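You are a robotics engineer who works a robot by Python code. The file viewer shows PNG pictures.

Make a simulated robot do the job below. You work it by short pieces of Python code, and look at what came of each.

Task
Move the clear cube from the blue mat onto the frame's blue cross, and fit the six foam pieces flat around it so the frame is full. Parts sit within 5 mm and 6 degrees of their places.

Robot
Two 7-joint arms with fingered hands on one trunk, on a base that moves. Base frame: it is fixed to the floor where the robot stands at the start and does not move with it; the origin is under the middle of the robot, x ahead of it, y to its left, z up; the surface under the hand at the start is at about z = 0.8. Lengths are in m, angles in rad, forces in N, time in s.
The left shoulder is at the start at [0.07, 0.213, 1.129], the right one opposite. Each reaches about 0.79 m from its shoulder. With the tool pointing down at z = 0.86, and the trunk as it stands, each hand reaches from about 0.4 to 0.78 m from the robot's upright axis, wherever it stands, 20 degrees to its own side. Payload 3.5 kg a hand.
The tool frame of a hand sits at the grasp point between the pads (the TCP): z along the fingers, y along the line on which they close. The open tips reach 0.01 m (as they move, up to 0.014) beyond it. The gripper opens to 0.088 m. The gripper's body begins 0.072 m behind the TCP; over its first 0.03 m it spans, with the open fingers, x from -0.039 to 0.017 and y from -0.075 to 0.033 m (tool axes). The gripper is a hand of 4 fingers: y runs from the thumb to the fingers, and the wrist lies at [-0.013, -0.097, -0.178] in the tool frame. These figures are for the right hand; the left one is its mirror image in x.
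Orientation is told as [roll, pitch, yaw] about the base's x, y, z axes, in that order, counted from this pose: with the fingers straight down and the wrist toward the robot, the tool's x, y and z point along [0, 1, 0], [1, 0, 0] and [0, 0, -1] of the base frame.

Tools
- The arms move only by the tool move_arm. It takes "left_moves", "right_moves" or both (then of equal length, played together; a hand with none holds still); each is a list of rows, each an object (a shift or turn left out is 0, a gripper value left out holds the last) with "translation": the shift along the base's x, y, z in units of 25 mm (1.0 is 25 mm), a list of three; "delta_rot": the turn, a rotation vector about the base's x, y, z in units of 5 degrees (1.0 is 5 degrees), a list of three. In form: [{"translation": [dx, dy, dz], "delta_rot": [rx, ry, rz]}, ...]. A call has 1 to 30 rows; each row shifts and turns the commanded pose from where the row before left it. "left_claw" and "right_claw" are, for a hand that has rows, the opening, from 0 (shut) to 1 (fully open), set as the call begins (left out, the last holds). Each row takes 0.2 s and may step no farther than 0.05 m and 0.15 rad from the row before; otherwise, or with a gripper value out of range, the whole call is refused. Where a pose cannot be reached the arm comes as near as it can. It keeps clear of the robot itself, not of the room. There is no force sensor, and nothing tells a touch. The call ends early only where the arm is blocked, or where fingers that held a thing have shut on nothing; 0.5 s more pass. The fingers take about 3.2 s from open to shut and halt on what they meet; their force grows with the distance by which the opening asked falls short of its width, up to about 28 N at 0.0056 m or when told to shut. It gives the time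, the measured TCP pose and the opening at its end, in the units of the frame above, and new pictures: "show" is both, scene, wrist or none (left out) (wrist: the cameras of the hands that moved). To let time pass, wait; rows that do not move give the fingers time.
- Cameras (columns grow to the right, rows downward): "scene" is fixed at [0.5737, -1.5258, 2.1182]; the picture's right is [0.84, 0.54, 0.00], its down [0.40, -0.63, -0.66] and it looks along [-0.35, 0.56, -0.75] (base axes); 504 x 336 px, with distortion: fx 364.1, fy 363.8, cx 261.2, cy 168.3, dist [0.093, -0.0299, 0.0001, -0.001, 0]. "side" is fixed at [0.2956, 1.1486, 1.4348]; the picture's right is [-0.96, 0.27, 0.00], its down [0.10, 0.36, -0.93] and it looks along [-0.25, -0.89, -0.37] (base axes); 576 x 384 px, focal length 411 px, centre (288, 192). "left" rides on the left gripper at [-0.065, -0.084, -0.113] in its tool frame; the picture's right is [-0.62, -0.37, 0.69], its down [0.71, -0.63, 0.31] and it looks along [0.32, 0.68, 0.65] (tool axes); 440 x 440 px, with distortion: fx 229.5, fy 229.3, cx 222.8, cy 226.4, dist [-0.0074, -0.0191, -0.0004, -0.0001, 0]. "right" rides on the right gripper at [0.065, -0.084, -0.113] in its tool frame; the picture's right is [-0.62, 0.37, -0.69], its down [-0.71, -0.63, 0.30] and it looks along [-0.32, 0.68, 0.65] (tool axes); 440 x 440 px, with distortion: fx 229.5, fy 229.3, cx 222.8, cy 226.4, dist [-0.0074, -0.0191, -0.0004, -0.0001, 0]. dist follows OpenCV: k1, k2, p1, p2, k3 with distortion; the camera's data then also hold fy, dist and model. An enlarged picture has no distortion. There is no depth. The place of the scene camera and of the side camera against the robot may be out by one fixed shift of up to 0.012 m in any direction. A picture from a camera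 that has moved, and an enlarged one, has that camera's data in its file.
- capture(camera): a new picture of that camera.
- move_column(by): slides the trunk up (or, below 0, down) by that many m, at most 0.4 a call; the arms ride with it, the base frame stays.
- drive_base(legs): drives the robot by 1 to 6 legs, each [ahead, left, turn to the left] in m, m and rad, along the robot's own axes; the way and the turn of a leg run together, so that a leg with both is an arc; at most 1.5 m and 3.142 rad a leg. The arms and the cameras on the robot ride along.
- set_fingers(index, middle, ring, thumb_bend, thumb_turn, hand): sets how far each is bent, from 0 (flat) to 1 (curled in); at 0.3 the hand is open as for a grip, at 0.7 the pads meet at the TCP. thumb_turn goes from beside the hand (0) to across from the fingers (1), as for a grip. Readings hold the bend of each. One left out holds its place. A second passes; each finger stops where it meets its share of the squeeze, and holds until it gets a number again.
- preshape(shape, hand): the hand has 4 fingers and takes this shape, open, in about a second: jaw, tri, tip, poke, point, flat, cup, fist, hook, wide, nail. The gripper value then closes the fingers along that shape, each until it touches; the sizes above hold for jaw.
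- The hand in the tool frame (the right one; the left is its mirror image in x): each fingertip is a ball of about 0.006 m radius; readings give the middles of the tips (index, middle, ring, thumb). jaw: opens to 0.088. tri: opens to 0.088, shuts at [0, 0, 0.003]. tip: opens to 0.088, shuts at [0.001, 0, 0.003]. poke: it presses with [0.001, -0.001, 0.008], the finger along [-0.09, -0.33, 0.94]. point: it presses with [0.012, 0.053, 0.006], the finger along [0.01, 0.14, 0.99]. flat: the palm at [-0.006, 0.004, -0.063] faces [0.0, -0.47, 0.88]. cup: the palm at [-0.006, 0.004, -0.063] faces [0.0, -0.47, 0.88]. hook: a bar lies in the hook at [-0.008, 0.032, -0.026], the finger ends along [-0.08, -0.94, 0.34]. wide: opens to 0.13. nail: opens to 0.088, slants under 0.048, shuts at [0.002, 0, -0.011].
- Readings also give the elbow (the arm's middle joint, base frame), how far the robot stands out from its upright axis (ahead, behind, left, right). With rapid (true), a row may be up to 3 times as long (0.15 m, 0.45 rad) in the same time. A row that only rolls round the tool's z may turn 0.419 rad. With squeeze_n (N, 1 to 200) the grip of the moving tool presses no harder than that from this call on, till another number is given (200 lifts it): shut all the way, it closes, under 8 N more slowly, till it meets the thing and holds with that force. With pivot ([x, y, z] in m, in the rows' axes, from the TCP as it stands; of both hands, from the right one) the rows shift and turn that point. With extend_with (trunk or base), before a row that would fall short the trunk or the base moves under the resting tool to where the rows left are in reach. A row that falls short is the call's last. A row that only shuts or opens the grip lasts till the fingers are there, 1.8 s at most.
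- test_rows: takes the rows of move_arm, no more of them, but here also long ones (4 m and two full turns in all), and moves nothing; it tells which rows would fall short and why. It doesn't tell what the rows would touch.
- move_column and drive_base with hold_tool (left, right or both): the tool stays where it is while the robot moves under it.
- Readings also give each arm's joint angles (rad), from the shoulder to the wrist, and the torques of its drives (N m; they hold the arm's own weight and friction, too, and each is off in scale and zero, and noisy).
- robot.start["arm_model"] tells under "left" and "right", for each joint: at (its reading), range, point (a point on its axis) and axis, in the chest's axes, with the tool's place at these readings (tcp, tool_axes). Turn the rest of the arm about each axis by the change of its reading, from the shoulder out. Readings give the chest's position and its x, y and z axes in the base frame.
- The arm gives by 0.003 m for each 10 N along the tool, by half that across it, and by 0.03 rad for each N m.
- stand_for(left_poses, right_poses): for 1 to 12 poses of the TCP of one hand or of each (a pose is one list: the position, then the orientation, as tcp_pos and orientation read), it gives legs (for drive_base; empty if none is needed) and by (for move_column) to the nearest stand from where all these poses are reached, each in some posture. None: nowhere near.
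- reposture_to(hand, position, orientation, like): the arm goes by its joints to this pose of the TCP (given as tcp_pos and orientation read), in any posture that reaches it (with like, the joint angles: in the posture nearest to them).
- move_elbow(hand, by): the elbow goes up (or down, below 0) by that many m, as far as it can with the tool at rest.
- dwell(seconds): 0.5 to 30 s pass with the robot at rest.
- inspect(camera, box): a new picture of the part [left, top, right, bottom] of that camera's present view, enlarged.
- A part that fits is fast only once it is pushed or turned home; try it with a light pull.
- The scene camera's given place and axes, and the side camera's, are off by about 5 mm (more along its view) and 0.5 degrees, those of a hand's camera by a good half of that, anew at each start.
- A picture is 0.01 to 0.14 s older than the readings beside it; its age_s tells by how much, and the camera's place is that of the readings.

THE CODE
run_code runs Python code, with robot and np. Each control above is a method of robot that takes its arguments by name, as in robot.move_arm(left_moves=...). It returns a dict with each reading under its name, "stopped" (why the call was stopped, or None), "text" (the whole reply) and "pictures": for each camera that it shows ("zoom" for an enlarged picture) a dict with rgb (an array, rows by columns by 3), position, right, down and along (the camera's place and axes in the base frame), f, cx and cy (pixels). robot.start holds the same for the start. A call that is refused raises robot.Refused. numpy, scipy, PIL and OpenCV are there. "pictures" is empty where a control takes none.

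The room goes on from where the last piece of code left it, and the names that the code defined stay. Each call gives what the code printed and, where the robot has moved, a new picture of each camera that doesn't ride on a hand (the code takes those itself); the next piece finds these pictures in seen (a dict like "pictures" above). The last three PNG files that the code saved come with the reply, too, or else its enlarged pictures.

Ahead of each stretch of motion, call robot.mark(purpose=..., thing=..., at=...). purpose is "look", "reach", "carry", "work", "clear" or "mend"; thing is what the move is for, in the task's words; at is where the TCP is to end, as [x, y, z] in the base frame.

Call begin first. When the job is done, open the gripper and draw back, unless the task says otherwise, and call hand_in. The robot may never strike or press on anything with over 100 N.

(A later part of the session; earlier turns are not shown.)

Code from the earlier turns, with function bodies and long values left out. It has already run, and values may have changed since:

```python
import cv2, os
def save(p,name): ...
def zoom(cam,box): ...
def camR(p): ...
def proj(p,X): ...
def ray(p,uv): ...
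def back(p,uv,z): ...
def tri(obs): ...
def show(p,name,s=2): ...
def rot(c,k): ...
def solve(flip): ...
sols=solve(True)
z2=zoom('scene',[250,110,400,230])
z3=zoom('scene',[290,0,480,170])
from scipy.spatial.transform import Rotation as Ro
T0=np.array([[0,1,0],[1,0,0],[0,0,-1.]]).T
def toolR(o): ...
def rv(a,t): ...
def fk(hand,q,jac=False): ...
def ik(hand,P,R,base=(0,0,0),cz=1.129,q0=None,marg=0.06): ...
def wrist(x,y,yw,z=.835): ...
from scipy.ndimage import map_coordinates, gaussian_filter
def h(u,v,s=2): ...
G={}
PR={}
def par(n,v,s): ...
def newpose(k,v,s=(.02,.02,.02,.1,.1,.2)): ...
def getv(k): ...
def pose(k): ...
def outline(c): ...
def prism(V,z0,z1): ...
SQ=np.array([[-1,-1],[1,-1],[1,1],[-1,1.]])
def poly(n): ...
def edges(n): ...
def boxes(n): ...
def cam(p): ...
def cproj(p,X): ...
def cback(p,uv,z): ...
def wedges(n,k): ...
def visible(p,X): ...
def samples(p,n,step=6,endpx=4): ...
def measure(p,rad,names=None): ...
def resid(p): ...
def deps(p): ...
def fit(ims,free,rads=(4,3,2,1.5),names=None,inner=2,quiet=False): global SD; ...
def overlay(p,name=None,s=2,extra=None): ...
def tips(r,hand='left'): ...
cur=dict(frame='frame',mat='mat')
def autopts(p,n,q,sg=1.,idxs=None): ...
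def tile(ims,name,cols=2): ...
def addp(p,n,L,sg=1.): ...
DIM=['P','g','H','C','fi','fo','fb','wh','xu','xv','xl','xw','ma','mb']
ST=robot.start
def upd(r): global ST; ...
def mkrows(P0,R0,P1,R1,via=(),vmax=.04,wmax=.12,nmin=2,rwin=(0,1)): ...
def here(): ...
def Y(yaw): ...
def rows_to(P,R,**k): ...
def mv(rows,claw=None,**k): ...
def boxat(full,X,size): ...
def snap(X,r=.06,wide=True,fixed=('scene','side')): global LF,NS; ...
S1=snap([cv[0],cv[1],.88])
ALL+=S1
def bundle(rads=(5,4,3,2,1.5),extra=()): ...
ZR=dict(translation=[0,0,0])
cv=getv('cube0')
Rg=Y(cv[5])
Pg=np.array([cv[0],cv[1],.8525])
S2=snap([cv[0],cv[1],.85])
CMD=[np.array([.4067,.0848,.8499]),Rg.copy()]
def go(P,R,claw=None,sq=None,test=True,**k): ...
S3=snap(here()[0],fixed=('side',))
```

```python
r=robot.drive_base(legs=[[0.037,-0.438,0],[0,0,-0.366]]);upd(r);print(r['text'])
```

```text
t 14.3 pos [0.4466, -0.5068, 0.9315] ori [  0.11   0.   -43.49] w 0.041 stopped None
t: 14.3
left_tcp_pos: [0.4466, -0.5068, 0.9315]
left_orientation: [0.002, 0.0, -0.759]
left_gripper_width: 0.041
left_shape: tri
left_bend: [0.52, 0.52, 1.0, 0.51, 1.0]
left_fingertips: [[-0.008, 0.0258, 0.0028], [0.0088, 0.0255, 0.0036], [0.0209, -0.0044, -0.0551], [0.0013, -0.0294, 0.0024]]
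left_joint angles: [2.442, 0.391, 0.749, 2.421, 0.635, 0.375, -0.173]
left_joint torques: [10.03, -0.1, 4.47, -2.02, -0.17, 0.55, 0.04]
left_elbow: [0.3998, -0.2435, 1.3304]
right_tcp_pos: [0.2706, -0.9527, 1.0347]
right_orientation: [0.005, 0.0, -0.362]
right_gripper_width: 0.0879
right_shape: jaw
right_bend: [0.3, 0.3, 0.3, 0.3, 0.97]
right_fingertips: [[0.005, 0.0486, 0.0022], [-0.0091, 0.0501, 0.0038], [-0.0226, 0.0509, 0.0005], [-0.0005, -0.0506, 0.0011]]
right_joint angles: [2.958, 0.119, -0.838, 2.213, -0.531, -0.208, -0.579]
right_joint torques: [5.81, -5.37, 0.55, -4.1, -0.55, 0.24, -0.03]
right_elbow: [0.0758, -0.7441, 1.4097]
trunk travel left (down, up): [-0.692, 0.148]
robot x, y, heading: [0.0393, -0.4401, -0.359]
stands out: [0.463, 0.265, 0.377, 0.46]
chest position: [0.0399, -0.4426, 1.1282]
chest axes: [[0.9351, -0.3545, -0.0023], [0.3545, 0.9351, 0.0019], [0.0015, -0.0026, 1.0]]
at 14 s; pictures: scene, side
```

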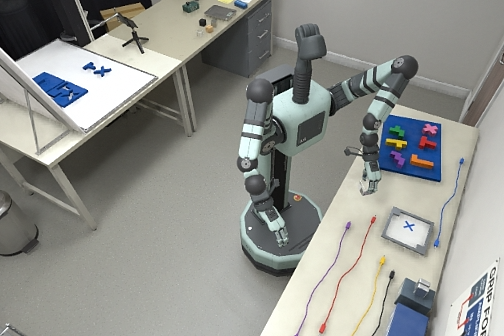

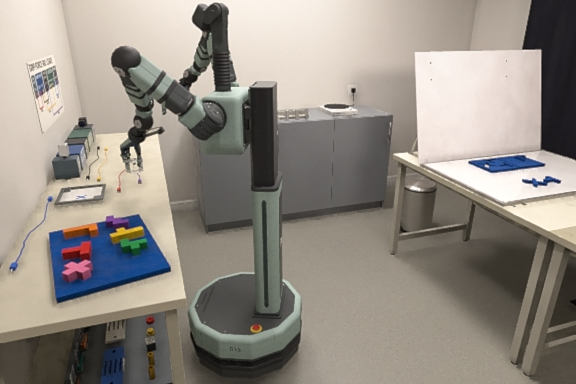

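```python
CMD=[here()[0]+[.002,0,-.002],here()[1]]
def test_seq(L):
    P,yw=CMD[0].copy(),np.degrees(ST['left_orientation'][2]);rows=[]
    for x,y,w in L:
        Q=np.array([x,y,.835]);rows.append(dict(translation=((Q-P)/.025).tolist(),delta_rot=[0,0,(w-yw)/5]));P,yw=Q,w
    return robot.test_rows(left_moves=rows)['text']
print(test_seq([(.654,-.51,2.4),(.566,.093,-43.6),(.62,-.547,-87.6),(.516,-.2,-88),(.629,-.475,2.4),(.62,-.15,-78),(.66,-.593,-87.6)]))
print(test_seq([(.66,-.593,-87.6),(.46,-.013,-79.5),(.694,-.58,-87.6),(.585,-.012,5),(.69,-.496,-87.6),(.47,-.09,108.6),(.716,-.53,2.4)]))
SOL=sols[0];NOM={n:np.array([*((np.mean(list(S),0)-2.5)),i[1]*np.pi/2]) for n,(S,i) in SOL.items()};NOM['cube']=np.array([0,1,0.])
def target(n,du=0,dv=0,dz=0,dyaw=0):
    R,t=pose('frame');return R@rv([0,0,1],NOM[n][2]+np.radians(dyaw)),t+R@[NOM[n][0]*G['P']+du/1e3,NOM[n][1]*G['P']+dv/1e3,dz/1e3]
def tovec(R,t):
    z=R[:,2];ax=np.cross([0,0,1],z);s=np.linalg.norm(ax);w=ax/max(s,1e-12)*np.arcsin(s);Rz=Ro.from_rotvec(w).as_matrix().T@R
    return [*t,w[0],w[1],np.arctan2(Rz[1,0],Rz[0,0])]
def off(n,k=None):
    R,t=pose(k or cur[n]);Rt,tt=target(n);Rf=pose('frame')[0]
    return np.r_[Rf.T@(t-tt)*1e3,np.degrees(Rf.T@Ro.from_matrix(R@Rt.T).as_rotvec())].round(2)
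def handpose(p):
    # tool pose as corrected by this shot
    st=p['st'];P,R=np.array(st['left_tcp_pos']),toolR(st['left_orientation']);sh=p['shot'];R1,t1=cam(p);p['shot']=None;R0,t0=cam(p);p['shot']=sh
    D=R1.T@R0;return t1+D@(P-t0),D@R
INH={}
def fit_held(S,n,rads=(10,7,5,3,2,1.5,1.5),also=()):
    st=S[0]['st'];P,R=np.array(st['left_tcp_pos']),toolR(st['left_orientation'])
    k=n+'_'+S[0]['shot'];newpose(k,tovec(R@INH[n][0],P+R@INH[n][1]),[.004]*3+[.06]*3);cur[n]=k
    for p in S:p['objs'][n]=k
    fit(S,[k,S[0]['shot']]+list(also),rads=rads)
    P,R=handpose(S[0]);Ro_,to=pose(k);INH[n]=(R.T@Ro_,R.T@(to-P))
    print('shot',(getv(S[0]['shot'])*1e3).round(1),'in hand mm',(INH[n][1]*1e3).round(2),'tilt/yaw',np.degrees(tovec(T0@INH[n][0],[0,0,0])[3:]).round(2))
def set_inh(n,st=None):
    st=st or ST;P,R=np.array(st['left_tcp_pos']),toolR(st['left_orientation']);Ro_,to=pose(cur[n]);INH[n]=(R.T@Ro_,R.T@(to-P))
set_inh('cube',S2[0]['st']);fit_held(S2,'cube');fit_held(S3,'cube')
ALL+=S2[:2]+S3
```

```text
every row is in reach
left fingertips at the last pose, as now bent (base frame): [[0.651, -0.616, 0.834], [0.667, -0.616, 0.834], [0.679, -0.586, 0.892], [0.658, -0.561, 0.834]]
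every row is in reach
left fingertips at the last pose, as now bent (base frame): [[0.739, -0.534, 0.834], [0.74, -0.518, 0.834], [0.709, -0.507, 0.892], [0.685, -0.528, 0.834]]
[('left', 139, 0.13), ('left', 315, 0.11), ('scene', 300, 0.17), ('side', 300, 0.17)]
shot [-0.   0.2  0.3 -0.5  0.5  0.4] in hand mm [-0.72 -1.8  32.58] tilt/yaw [-0.19  0.07  0.02]
[('left', 167, 0.14), ('left', 296, 0.14), ('side', 304, 0.19)]
shot [-0.6  0.1  0.6 -1.9  0.6 -0.6] in hand mm [ 0.58 -2.04 35.48] tilt/yaw [1.37 0.56 0.64]
at 14 s; pictures: scene, side
```

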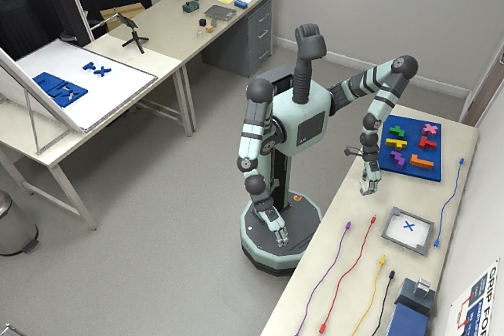

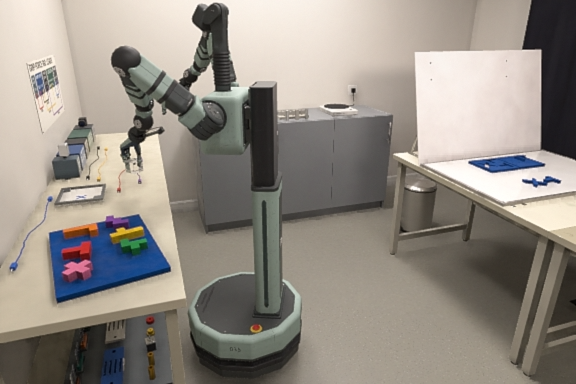

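```python
S4=snap(here()[0],r=.045)
set_inh('cube',S3[0]['st']);cur['cube']='cube_'+S2[0]['shot'];set_inh('cube',S2[0]['st'])
fit_held(S4,'cube',rads=(0,))
overlay(S3[0],'a.png');tile([overlay(p,s=1.7) for p in S4],'b.png')
```

```text
[('left', 0, None), ('left', 0, None), ('scene', 0, None), ('side', 0, None)]
shot [0. 0. 0. 0. 0. 0.] in hand mm [-0.47 -1.59 32.76] tilt/yaw [-0.2   0.02  0.02]
at 14 s; pictures: a.png, b.png
```

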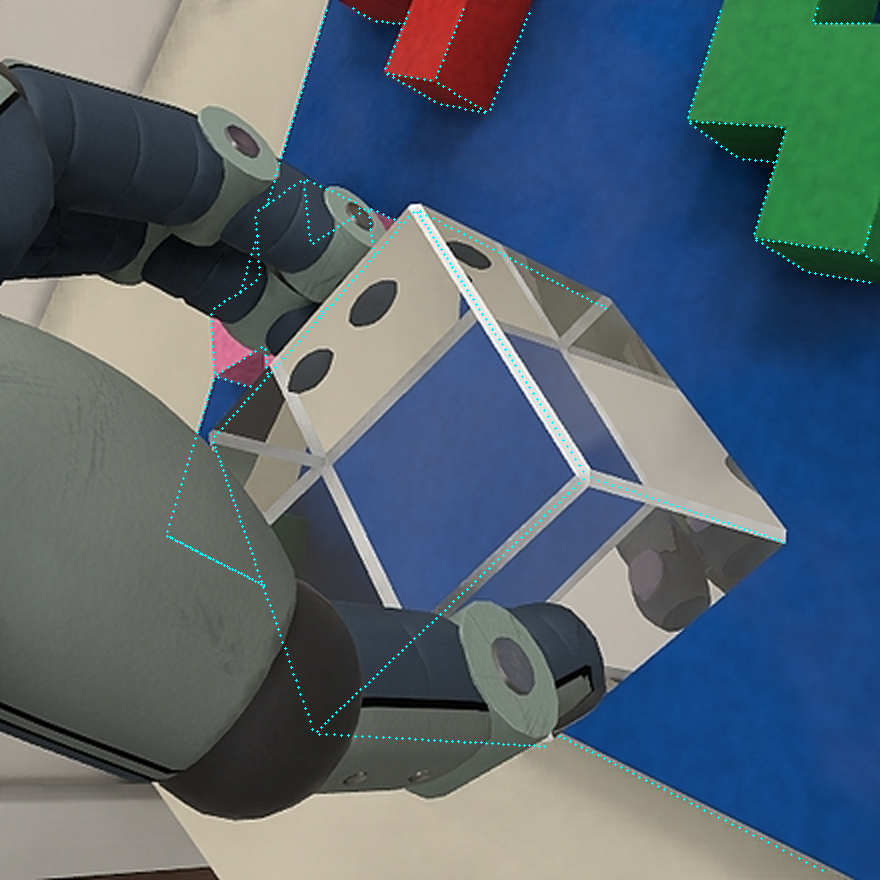

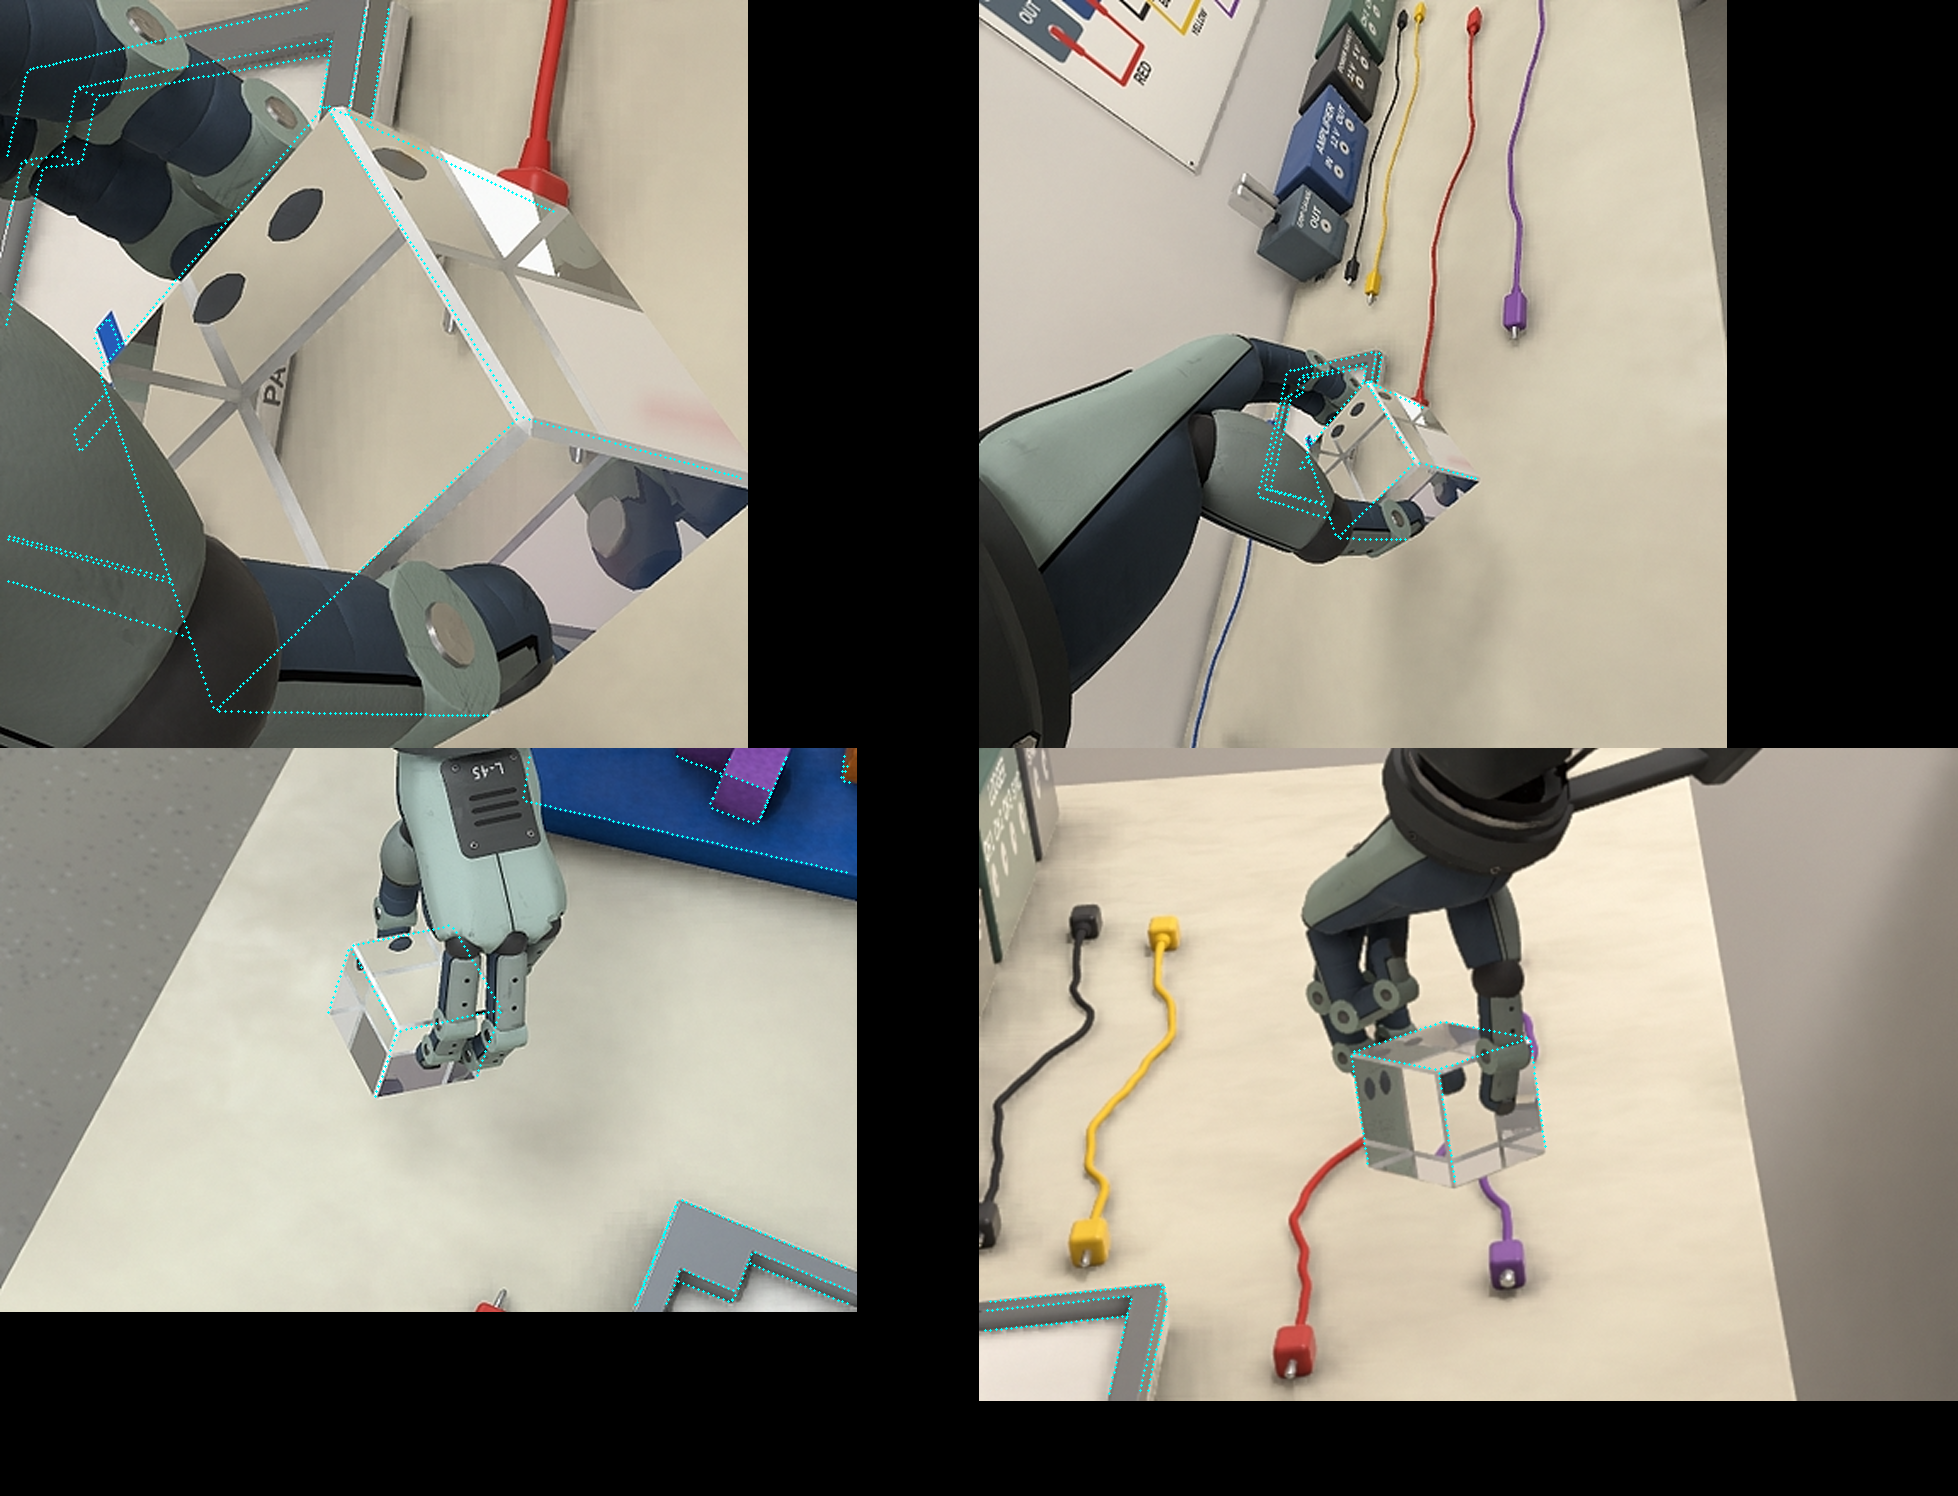

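```python
import inspect as _i
par('cc',.001,.0005);par('C',.0468,.001);DIM.append('cc')
_edges,_boxes,_samples=edges,boxes,samples
def edges(n):
    if n!='cube':return _edges(n)
    r=G['C']/2;a=r-G['cc'];E=[prism(SQ*(r-G['cc']/2),G['cc']/2,2*r-G['cc']/2)[:8]]
    for ax in range(3):
        for s in(-1,1):
            V=np.roll(np.c_[np.full(4,s*r),SQ*a],ax,1)+[0,0,r];E.append(np.stack([V,np.roll(V,-1,0)],1))
    return np.concatenate(E)
def boxes(n):
    if n!='cube':return _boxes(n)
    r=G['C']/2+1.3e-4;a=r-G['cc'];return np.array([[-np.roll([r,a,a],i),np.roll([r,a,a],i)] for i in range(3)])+[0,0,G['C']/2]
def samples(p,n,step=6,endpx=4):
    o=_samples(p,n,step,endpx)
    return tuple(x[o[0]>=8] for x in o) if n=='cube' else o
def measure(p,rad,names=None):
    if 'sm' not in p:p['sm']=gaussian_filter(p['rgb'].astype(np.float32),(0.7,0.7,0))
    p['obs']={}
    for n in p['objs']:
        if names and n not in names:continue
        ei,tt,uv,T=samples(p,n)
        if len(ei)==0:continue
        N=np.c_[-T[:,1],T[:,0]];s=np.arange(-round(2*rad)-2,round(2*rad)+3)*.5
        Q=uv[:,None,None,:]+N[:,None,None,:]*s[None,:,None,None]+T[:,None,None,:]*np.arange(-2,3)[None,None,:,None]-.5
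        pr=np.stack([map_coordinates(p['sm'][...,c],[Q[...,1],Q[...,0]],order=1,mode='nearest').mean(2) for c in range(3)],-1)
        g=np.linalg.norm(pr[:,2:]-pr[:,:-2],axis=2);s=s[1:-1]
        pk=(g[:,1:-1]>=g[:,2:])&(g[:,1:-1]>=g[:,:-2]);sc=np.where(pk,np.sqrt(np.minimum(g[:,1:-1],40))*np.exp(-.5*(s[1:-1]/rad)**2),0)
        j=sc.argmax(1)+1;r=np.arange(len(j));g0,g1,g2=g[r,j-1],g[r,j],g[r,j+1]
        of=s[j]+.25*(g0-g2)/np.minimum(g0-2*g1+g2,-1e-6);ok=(sc.max(1)>0)&(g1>5)
        if ok.any():p['obs'][n]=(ei[ok],tt[ok],(uv+N*of[:,None])[ok],N[ok])
def handmask(p):
    st=p['st'];P,R=np.array(st['left_tcp_pos']),toolR(st['left_orientation']);tp=np.array(st['left_fingertips']);m=np.zeros(p['rgb'].shape[:2],np.uint8)
    tm=np.array([0,tp[3,1]*.55-.015,-.045])
    caps=[(tp[3],tm,.006,.008),(tm,[0,-.025,-.08],.010,.016),([.008,.012,-.068],[.012,-.07,-.14],.02,.03),([.012,-.07,-.14],[.013,-.097,-.178],.04,.04)]
    for i,bx in enumerate((-.012,.009)):
        if tp[i,2]>-.02:
            k=np.array([(bx+tp[i,0])/2,.025+tp[i,1]*.4,-.028]);caps+=[(tp[i],k,.005,.006),(k,[bx,.025,-.06],.006,.007)]
    Rc,tc=cam(p)
    for a,b,ra,rb in caps:
        for s in np.linspace(0,1,14):
            X=P+R@(np.array(a)*(1-s)+np.array(b)*s);z=(X-tc)@Rc[2]
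            if z>.04:u=cproj(p,X)[0];cv2.circle(m,(int(u[0]),int(u[1])),int(p['f']*(ra+(rb-ra)*s)/z),1,-1)
    p['mask']=m>0
_snap=snap
def snap(*a,**k):
    o=_snap(*a,**k)
    for p in o:handmask(p)
    return o
ALL=[p for p in ALL if not any(p is q for q in S3)]
for p in S1+S2+S3+S4:handmask(p)
bundle((2,1.5,1.5))
cur['cube']='cube_'+S2[0]['shot'];set_inh('cube',S2[0]['st'])
for S in (S2,S3,S4): fit_held(S,'cube',rads=(3,3,2,1.5,1.5))
tile([overlay(p,s=2) for p in (S1[0],S4[0])],'b.png')
```

```text
[('scene', 417, 0.13), ('side', 459, 0.18), ('right', 332, 0.15), ('scene', 441, 0.18), ('scene', 442, 0.25), ('side', 758, 0.19), ('side', 758, 0.21), ('side', 484, 0.24), ('side', 597, 0.19), ('left', 328, 0.11), ('left', 312, 0.12), ('left', 279, 0.16), ('right', 368, 0.14), ('scene', 51, 0.26), ('side', 24, 0.3), ('left', 122, 0.09), ('left', 371, 0.12), ('left', 353, 0.12), ('scene', 308, 0.2), ('side', 491, 0.19), ('left', 633, 0.16), ('left', 246, 0.1), ('left', 347, 0.09)]
cam_scene [ 0.      0.0118 -0.0047 -0.0008 -0.002  -0.0046]
cam_side [-0.0005  0.0067  0.0135 -0.0047 -0.0037  0.0001]
cam_left [ 0.0031 -0.0019  0.0079 -0.0001  0.0005 -0.0009]
cam_right [ 0.0002 -0.0019 -0.0017 -0.0015 -0.0029 -0.0067]
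frame [ 0.6555 -0.5338  0.8104  0.      0.      0.0421]
mat [ 0.5156 -0.0401  0.      0.      0.      0.2522]
green0 [ 0.4342 -0.0052  0.      0.      0.      0.1828]
pink0 [0.5657 0.0933 0.     0.     0.     0.8106]
yellow0 [ 0.458  -0.0893  0.      0.      0.      0.326 ]
red0 [ 0.5758 -0.0126  0.      0.      0.      0.0914]
purple0 [ 0.4966 -0.1854  0.      0.      0.      0.0365]
orange0 [ 0.5893 -0.1514  0.      0.      0.      0.2135]
cube_s6 [ 0.4452 -0.506   0.8987 -0.0008  0.0013 -0.7586]
matz [0.     0.     0.8172 0.     0.     0.    ]
{'P': 23.92, 'g': 0.54, 'H': 23.85, 'C': 47.12, 'fi': 72.58, 'fo': 83.67, 'fb': 48.63, 'wh': 8.46, 'xu': 0.04, 'xv': 24.01, 'xl': 24.77, 'xw': 4.12, 'ma': 139.56, 'mb': 199.59, 'cc': 1.28}
[('left', 250, 0.12), ('left', 348, 0.1), ('scene', 348, 0.19), ('side', 354, 0.21)]
shot [-0.   0.1 -0.  -0.1  0.1  0.4] in hand mm [-0.23 -1.45 33.39] tilt/yaw [-0.01 -0.01  0.01]
[('left', 316, 0.11), ('left', 331, 0.12), ('side', 417, 0.19)]
shot [-0.7  0.1  0.7 -2.1  0.1 -0.9] in hand mm [-0.35 -1.6  34.96] tilt/yaw [ 0.72 -0.33  0.02]
[('left', 280, 0.18), ('left', 74, 0.14), ('scene', 173, 0.48), ('side', 165, 0.18)]
shot [ 0.1  0.1  0.2  0.6  0.6 -0. ] in hand mm [-0.94 -1.26 34.34] tilt/yaw [-0.7  -0.53 -1.16]
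at 14 s; pictures: b.png
```

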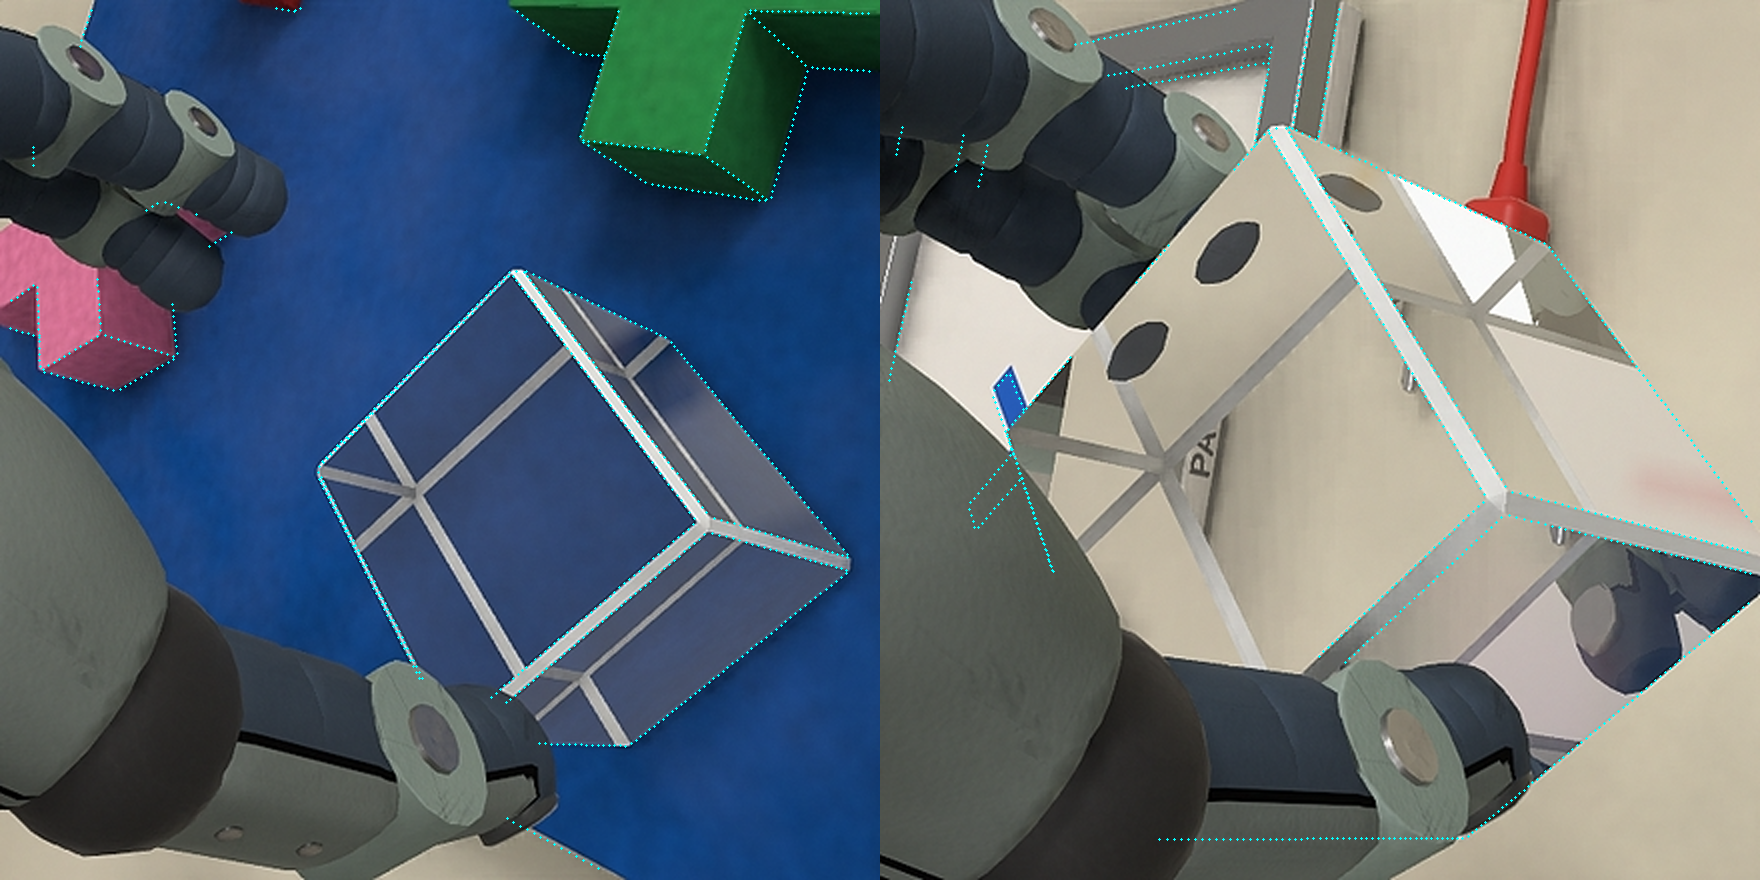

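```python
PR['P']=(.024,1e-5)
def hand_for(n,**k):
    Rt,tt=target(n,**k);R=Rt@INH[n][0].T;return tt-R@INH[n][1],R
P,R=hand_for('cube',dz=8)
robot.mark(purpose="carry",thing="clear cube",at=hand_for('cube')[0].tolist())
go(P,R,via=[P+[0,0,.06]],vmax=.03,wmax=.1)
S5=snap(here()[0]-[0,0,.015],r=.06)
fit_held(S5,'cube',rads=(6,4,3,3,2,1.5,1.5));print(off('cube'))
tile([overlay(p,s=1.7) for p in S5],'b.png')
```

```text
t 17.7 pos [0.6538, -0.5068, 0.8546] ori [0.69 0.34 3.55] w 0.0409 stopped None
   err mm [-2.2  2.5  1.8] deg [-0.   -0.19 -0.02] q [2.016, 0.12, 0.621, 1.515, 0.855, 0.138, 0.218]
[('left', 181, 0.32), ('left', 249, 0.24), ('scene', 404, 0.2), ('side', 407, 0.19)]
shot [-0.   0.6 -0.9  1.2  1.3 -1.2] in hand mm [ 0.53 -0.37 34.75] tilt/yaw [ 0.39 -0.27 -0.22]
[-2.15  4.53 10.01  1.2   0.1   0.94]
at 18 s; pictures: scene, side, b.png
```

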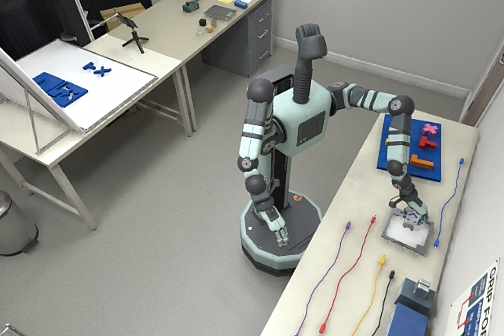

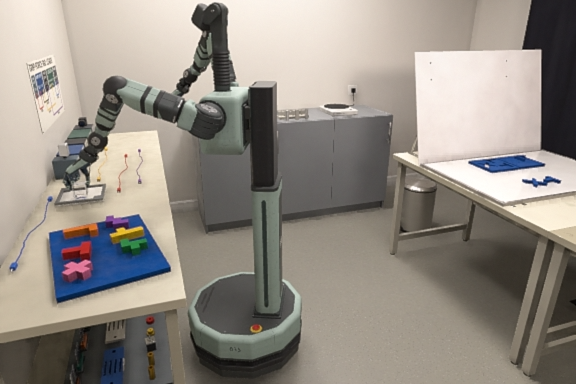

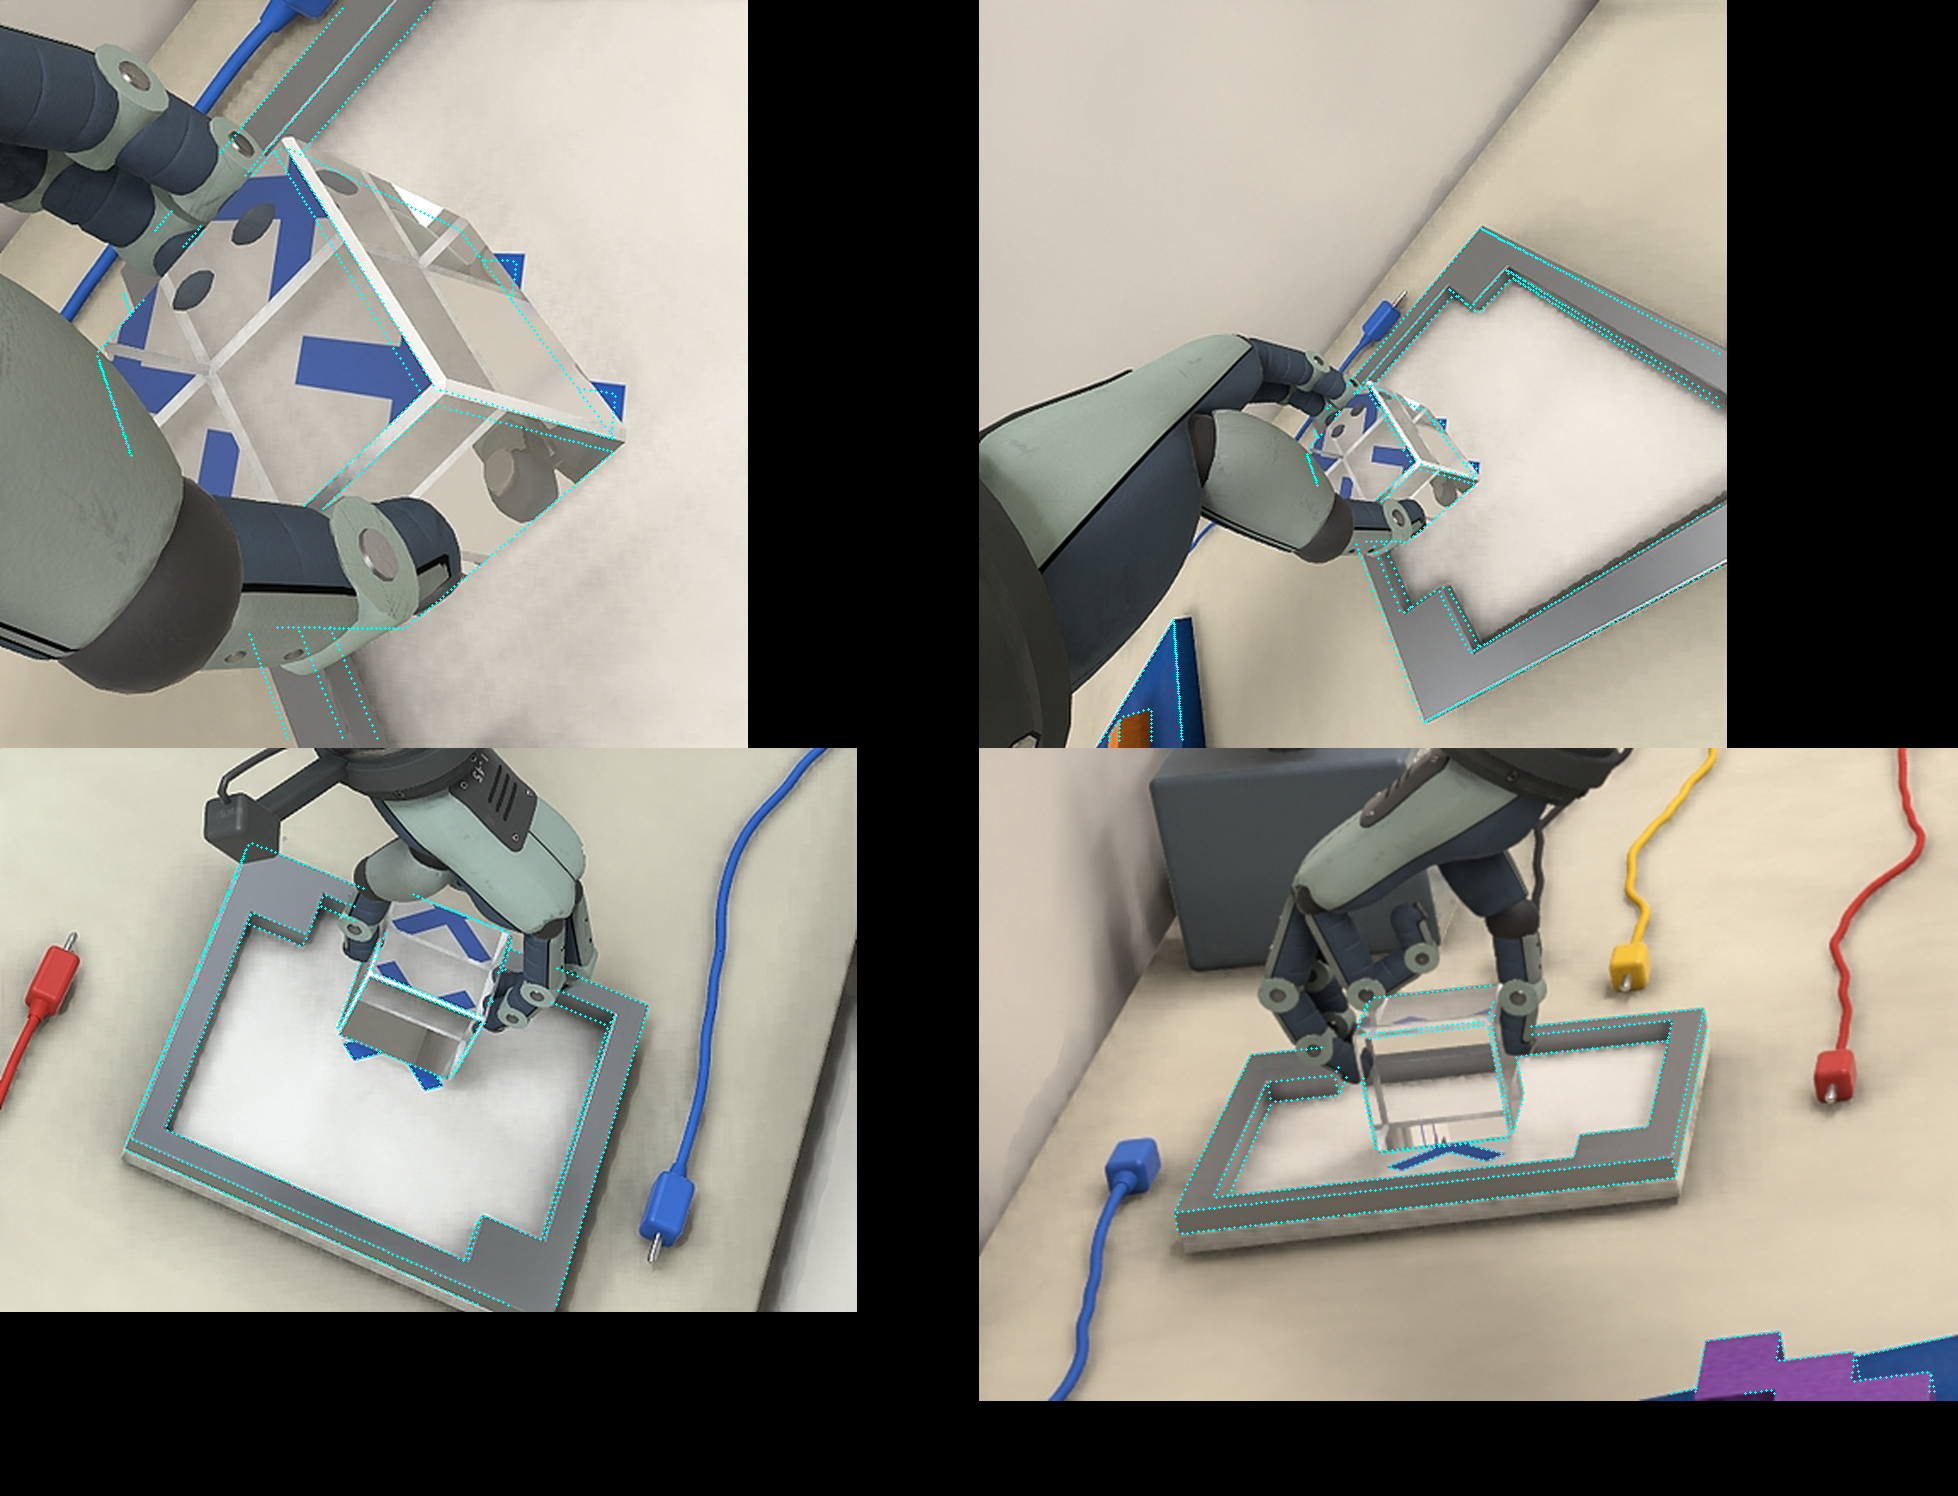

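```python
def addz(S,box):
    p=zoom('left',box);p.update(shot=S[0]['shot'],objs=dict(S[0]['objs']),pts=[],st=S[0]['st']);handmask(p);S.append(p)
def fit_shot(S,skip=()):
    sh=S[0]['shot'];newpose(sh,[0]*6,[.002]*3+[.006]*3);nm=[n for n in S[1]['objs'] if n not in skip and n!='cube']
    fit([S[1]],[sh],rads=(5,4,3,2,1.5),names=nm,quiet=True)
    fit([p for p in S if p['cam']=='left'],[sh],rads=(3,2,1.5),names=nm,quiet=True)
def fit_held(S,n,rads=(10,7,5,3,2,1.5,1.5),also=()):
    k=n+'_'+S[0]['shot'];cur[n]=k
    for p in S:p['objs'][n]=k
    for it in range(2):
        if it:fit_shot(S,[n])
        else:newpose(S[0]['shot'],[0]*6,[.002]*3+[.006]*3)
        P,R=handpose(S[0]);newpose(k,tovec(R@INH[n][0],P+R@INH[n][1]),[.003]*3+[.05]*3)
    fit([p for p in S if p['cam']=='left'],[k],rads=rads,names=[n],quiet=True);o1=off(n)
    fit(S,[k,S[0]['shot']]+list(also),rads=(2.5,2,1.5,1.5))
    P,R=handpose(S[0]);Ro_,to=pose(k);INH[n]=(R.T@Ro_,R.T@(to-P));st=S[0]['st']
    print('hand seen-read mm',((P-st['left_tcp_pos'])*1e3).round(1),np.degrees(Ro.from_matrix(R@toolR(st['left_orientation']).T).as_rotvec()).round(2),'in hand mm',(INH[n][1]*1e3).round(2),'tilt/yaw',np.degrees(tovec(T0@INH[n][0],[0,0,0])[3:]).round(2))
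    print('off(handcam)',o1,'off(all)',off(n))
addz(S5,[220,120,440,340]);addz(S5,[210,220,430,440])
par('xl',.0265,.002)
cur['cube']='cube_'+S3[0]['shot'];P,R=handpose(S3[0]);Ro_,to=pose(cur['cube']);INH['cube']=(R.T@Ro_,R.T@(to-P))
fit_held(S5,'cube',rads=(4,3,3,2,1.5))
ALL+=S5
bundle((2,1.5,1.5))
fit_held(S5,'cube',rads=(3,2,1.5))
tile([overlay(p,s=1.7) for p in (S5[0],S5[4],S5[5],S5[2])],'b.png')
```

```text
[('left', 173, 0.24), ('left', 253, 0.29), ('scene', 378, 0.24), ('side', 395, 0.21), ('left', 299, 0.33), ('left', 235, 0.08)]
hand seen-read mm [-1.2 -0.9  0.5] [ 0.16 -0.19 -0.08] in hand mm [-0.22 -1.19 35.68] tilt/yaw [ 1.06 -0.72 -0.43]
off(handcam) [-2.93  2.65  9.09  2.01 -0.59  0.58] off(all) [-3.02  2.62  8.97  1.9  -0.55  0.62]
[('scene', 414, 0.14), ('side', 457, 0.18), ('right', 332, 0.21), ('scene', 440, 0.18), ('scene', 442, 0.24), ('side', 757, 0.19), ('side', 758, 0.21), ('side', 484, 0.23), ('side', 597, 0.19), ('left', 329, 0.09), ('left', 312, 0.11), ('left', 280, 0.16), ('right', 369, 0.14), ('scene', 51, 0.26), ('side', 24, 0.29), ('left', 121, 0.1), ('left', 374, 0.12), ('left', 352, 0.13), ('scene', 308, 0.2), ('side', 491, 0.18), ('left', 634, 0.16), ('left', 240, 0.09), ('left', 347, 0.1), ('left', 167, 0.14), ('left', 248, 0.22), ('scene', 384, 0.26), ('side', 395, 0.21), ('left', 301, 0.25), ('left', 239, 0.06)]
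cam_scene [-0.0016  0.0122 -0.0088 -0.0006 -0.0019 -0.0043]
cam_side [ 0.0013  0.0067  0.011  -0.0047 -0.0034  0.0001]
cam_left [ 0.0034 -0.0018  0.0075  0.0002  0.0007 -0.0008]
cam_right [ 0.0007 -0.0011 -0.0019 -0.0018 -0.0028 -0.0064]
frame [ 0.6558 -0.535   0.8099  0.      0.      0.0429]
mat [ 0.5155 -0.0402  0.      0.      0.      0.2525]
green0 [ 0.4339 -0.0053  0.      0.      0.      0.1831]
pink0 [0.5657 0.0935 0.     0.     0.     0.8109]
yellow0 [ 0.4578 -0.0895  0.      0.      0.      0.3266]
red0 [ 0.5758 -0.0127  0.      0.      0.      0.0918]
purple0 [ 0.4965 -0.1859  0.      0.      0.      0.0369]
orange0 [ 0.5894 -0.1517  0.      0.      0.      0.2137]
cube_s7 [ 0.6516 -0.5084  0.819   0.0312 -0.0008  0.0552]
matz [0.     0.     0.8165 0.     0.     0.    ]
{'P': 24.0, 'g': 0.56, 'H': 23.93, 'C': 47.24, 'fi': 72.71, 'fo': 83.93, 'fb': 48.61, 'wh': 8.4, 'xu': -0.0, 'xv': 24.11, 'xl': 25.97, 'xw': 4.1, 'ma': 139.92, 'mb': 200.09, 'cc': 1.28}
[('left', 205, 0.27), ('left', 325, 0.13), ('scene', 395, 0.25), ('side', 404, 0.24), ('left', 399, 0.21), ('left', 295, 0.14)]
hand seen-read mm [-0.6  1.2  0.1] [ 0.01 -0.15 -0.01] in hand mm [ 0.15 -0.78 34.94] tilt/yaw [ 1.95 -1.79 -0.83]
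off(handcam) [-2.61  5.9   9.87  2.49 -1.36  0.31] off(all) [-2.29  6.1   9.85  2.66 -1.55  0.24]
at 18 s; pictures: b.png
```

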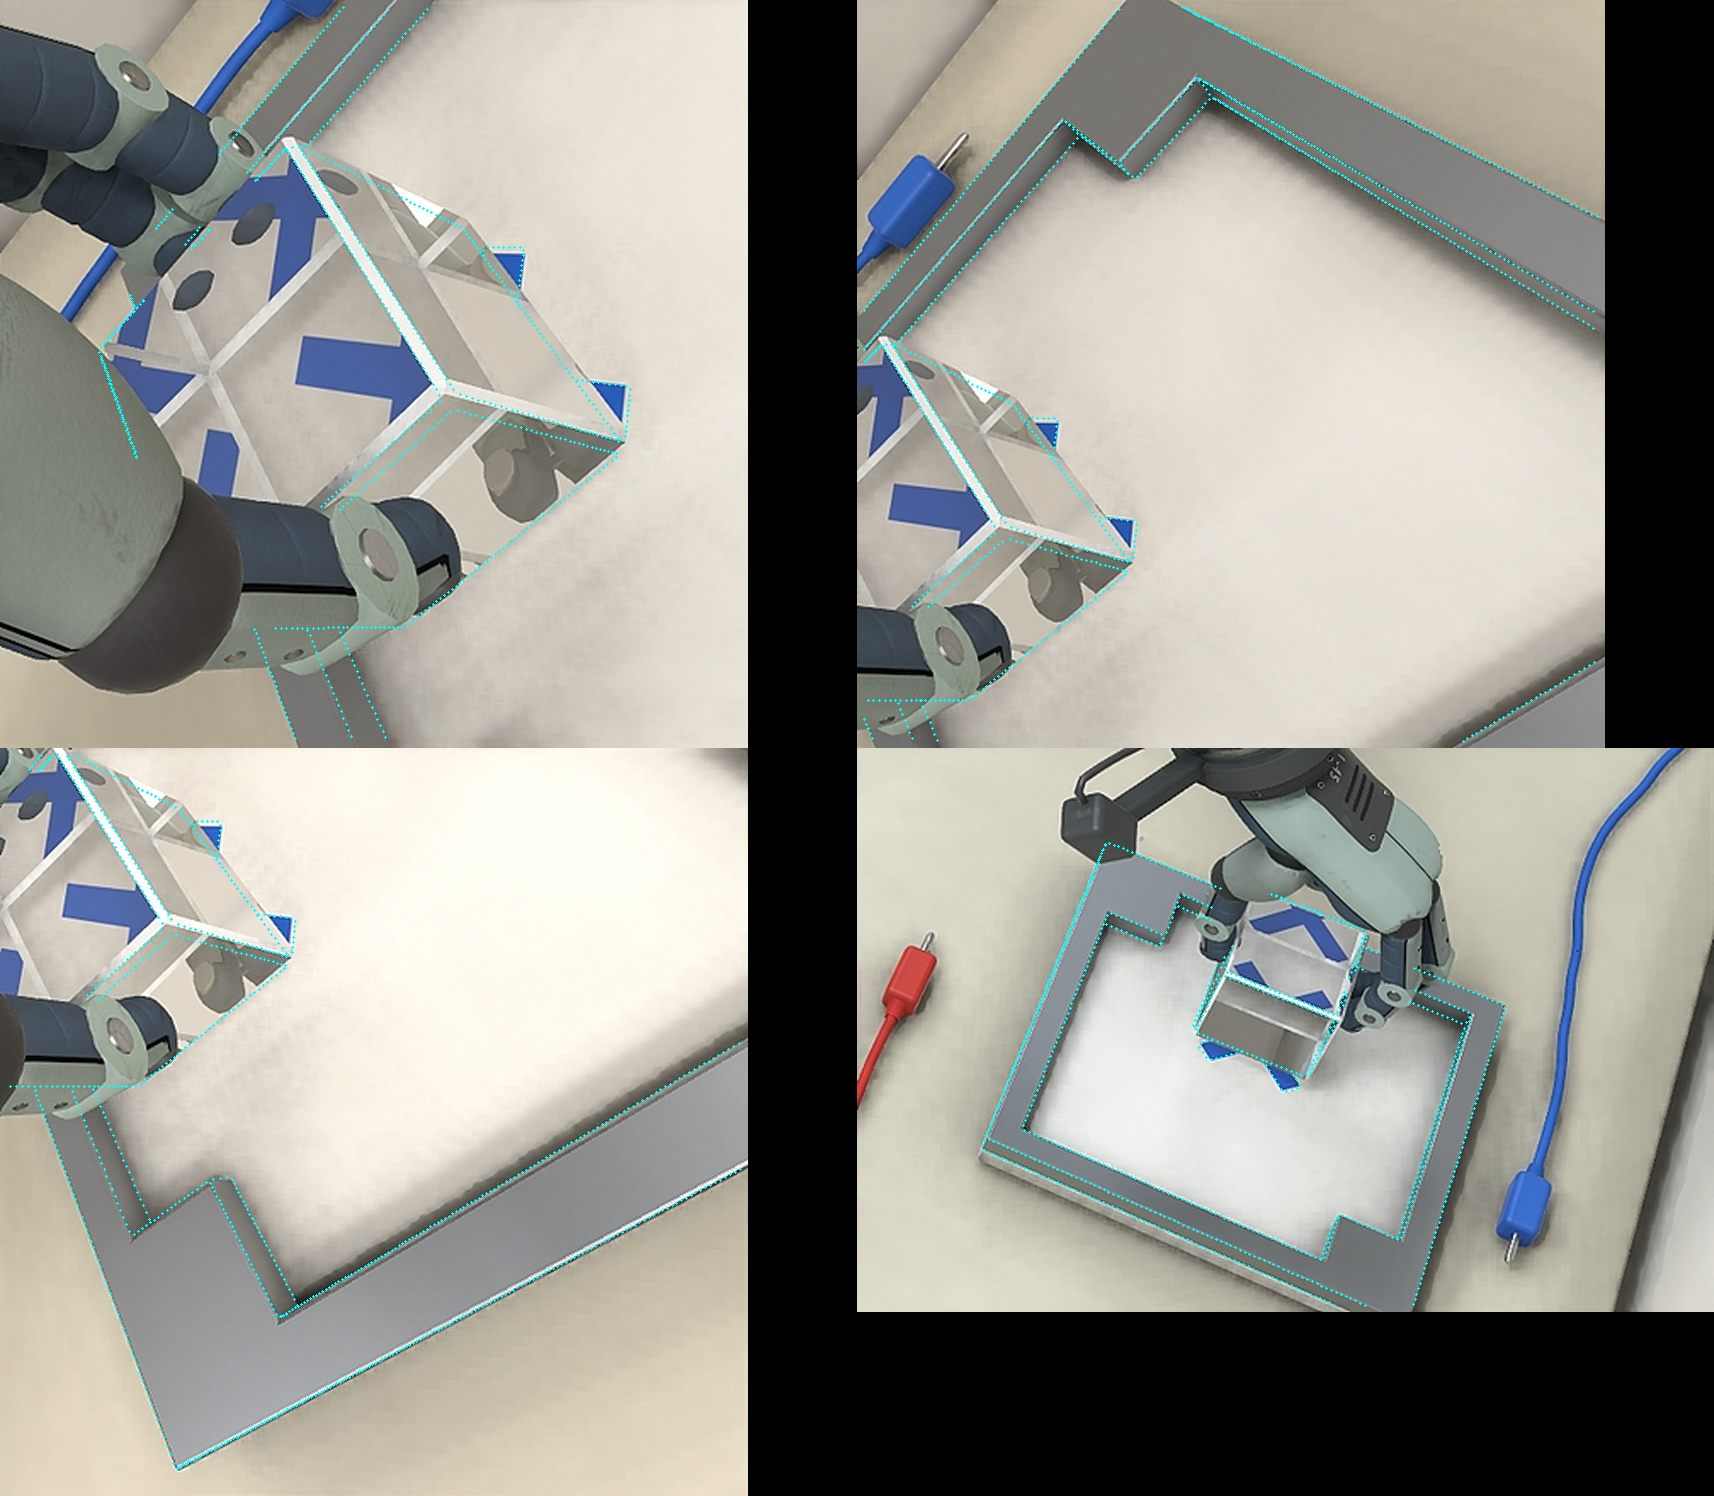

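```python
addz(S5,[262,122,346,206]);addz(S5,[232,325,342,435])
tile([cv2.resize(p['rgb'],None,fx=2,fy=2,interpolation=cv2.INTER_CUBIC) for p in (S5[6],S5[7])],'a.png')
show(S5[0],'b.png',3)
tile([cv2.resize(S5[2]['rgb'][70:220,175:325],None,fx=6,fy=6,interpolation=cv2.INTER_CUBIC),cv2.resize(S5[3]['rgb'][120:270,200:350],None,fx=6,fy=6,interpolation=cv2.INTER_CUBIC)],'c.png')
```

```text
at 18 s; pictures: a.png, b.png, c.png
```

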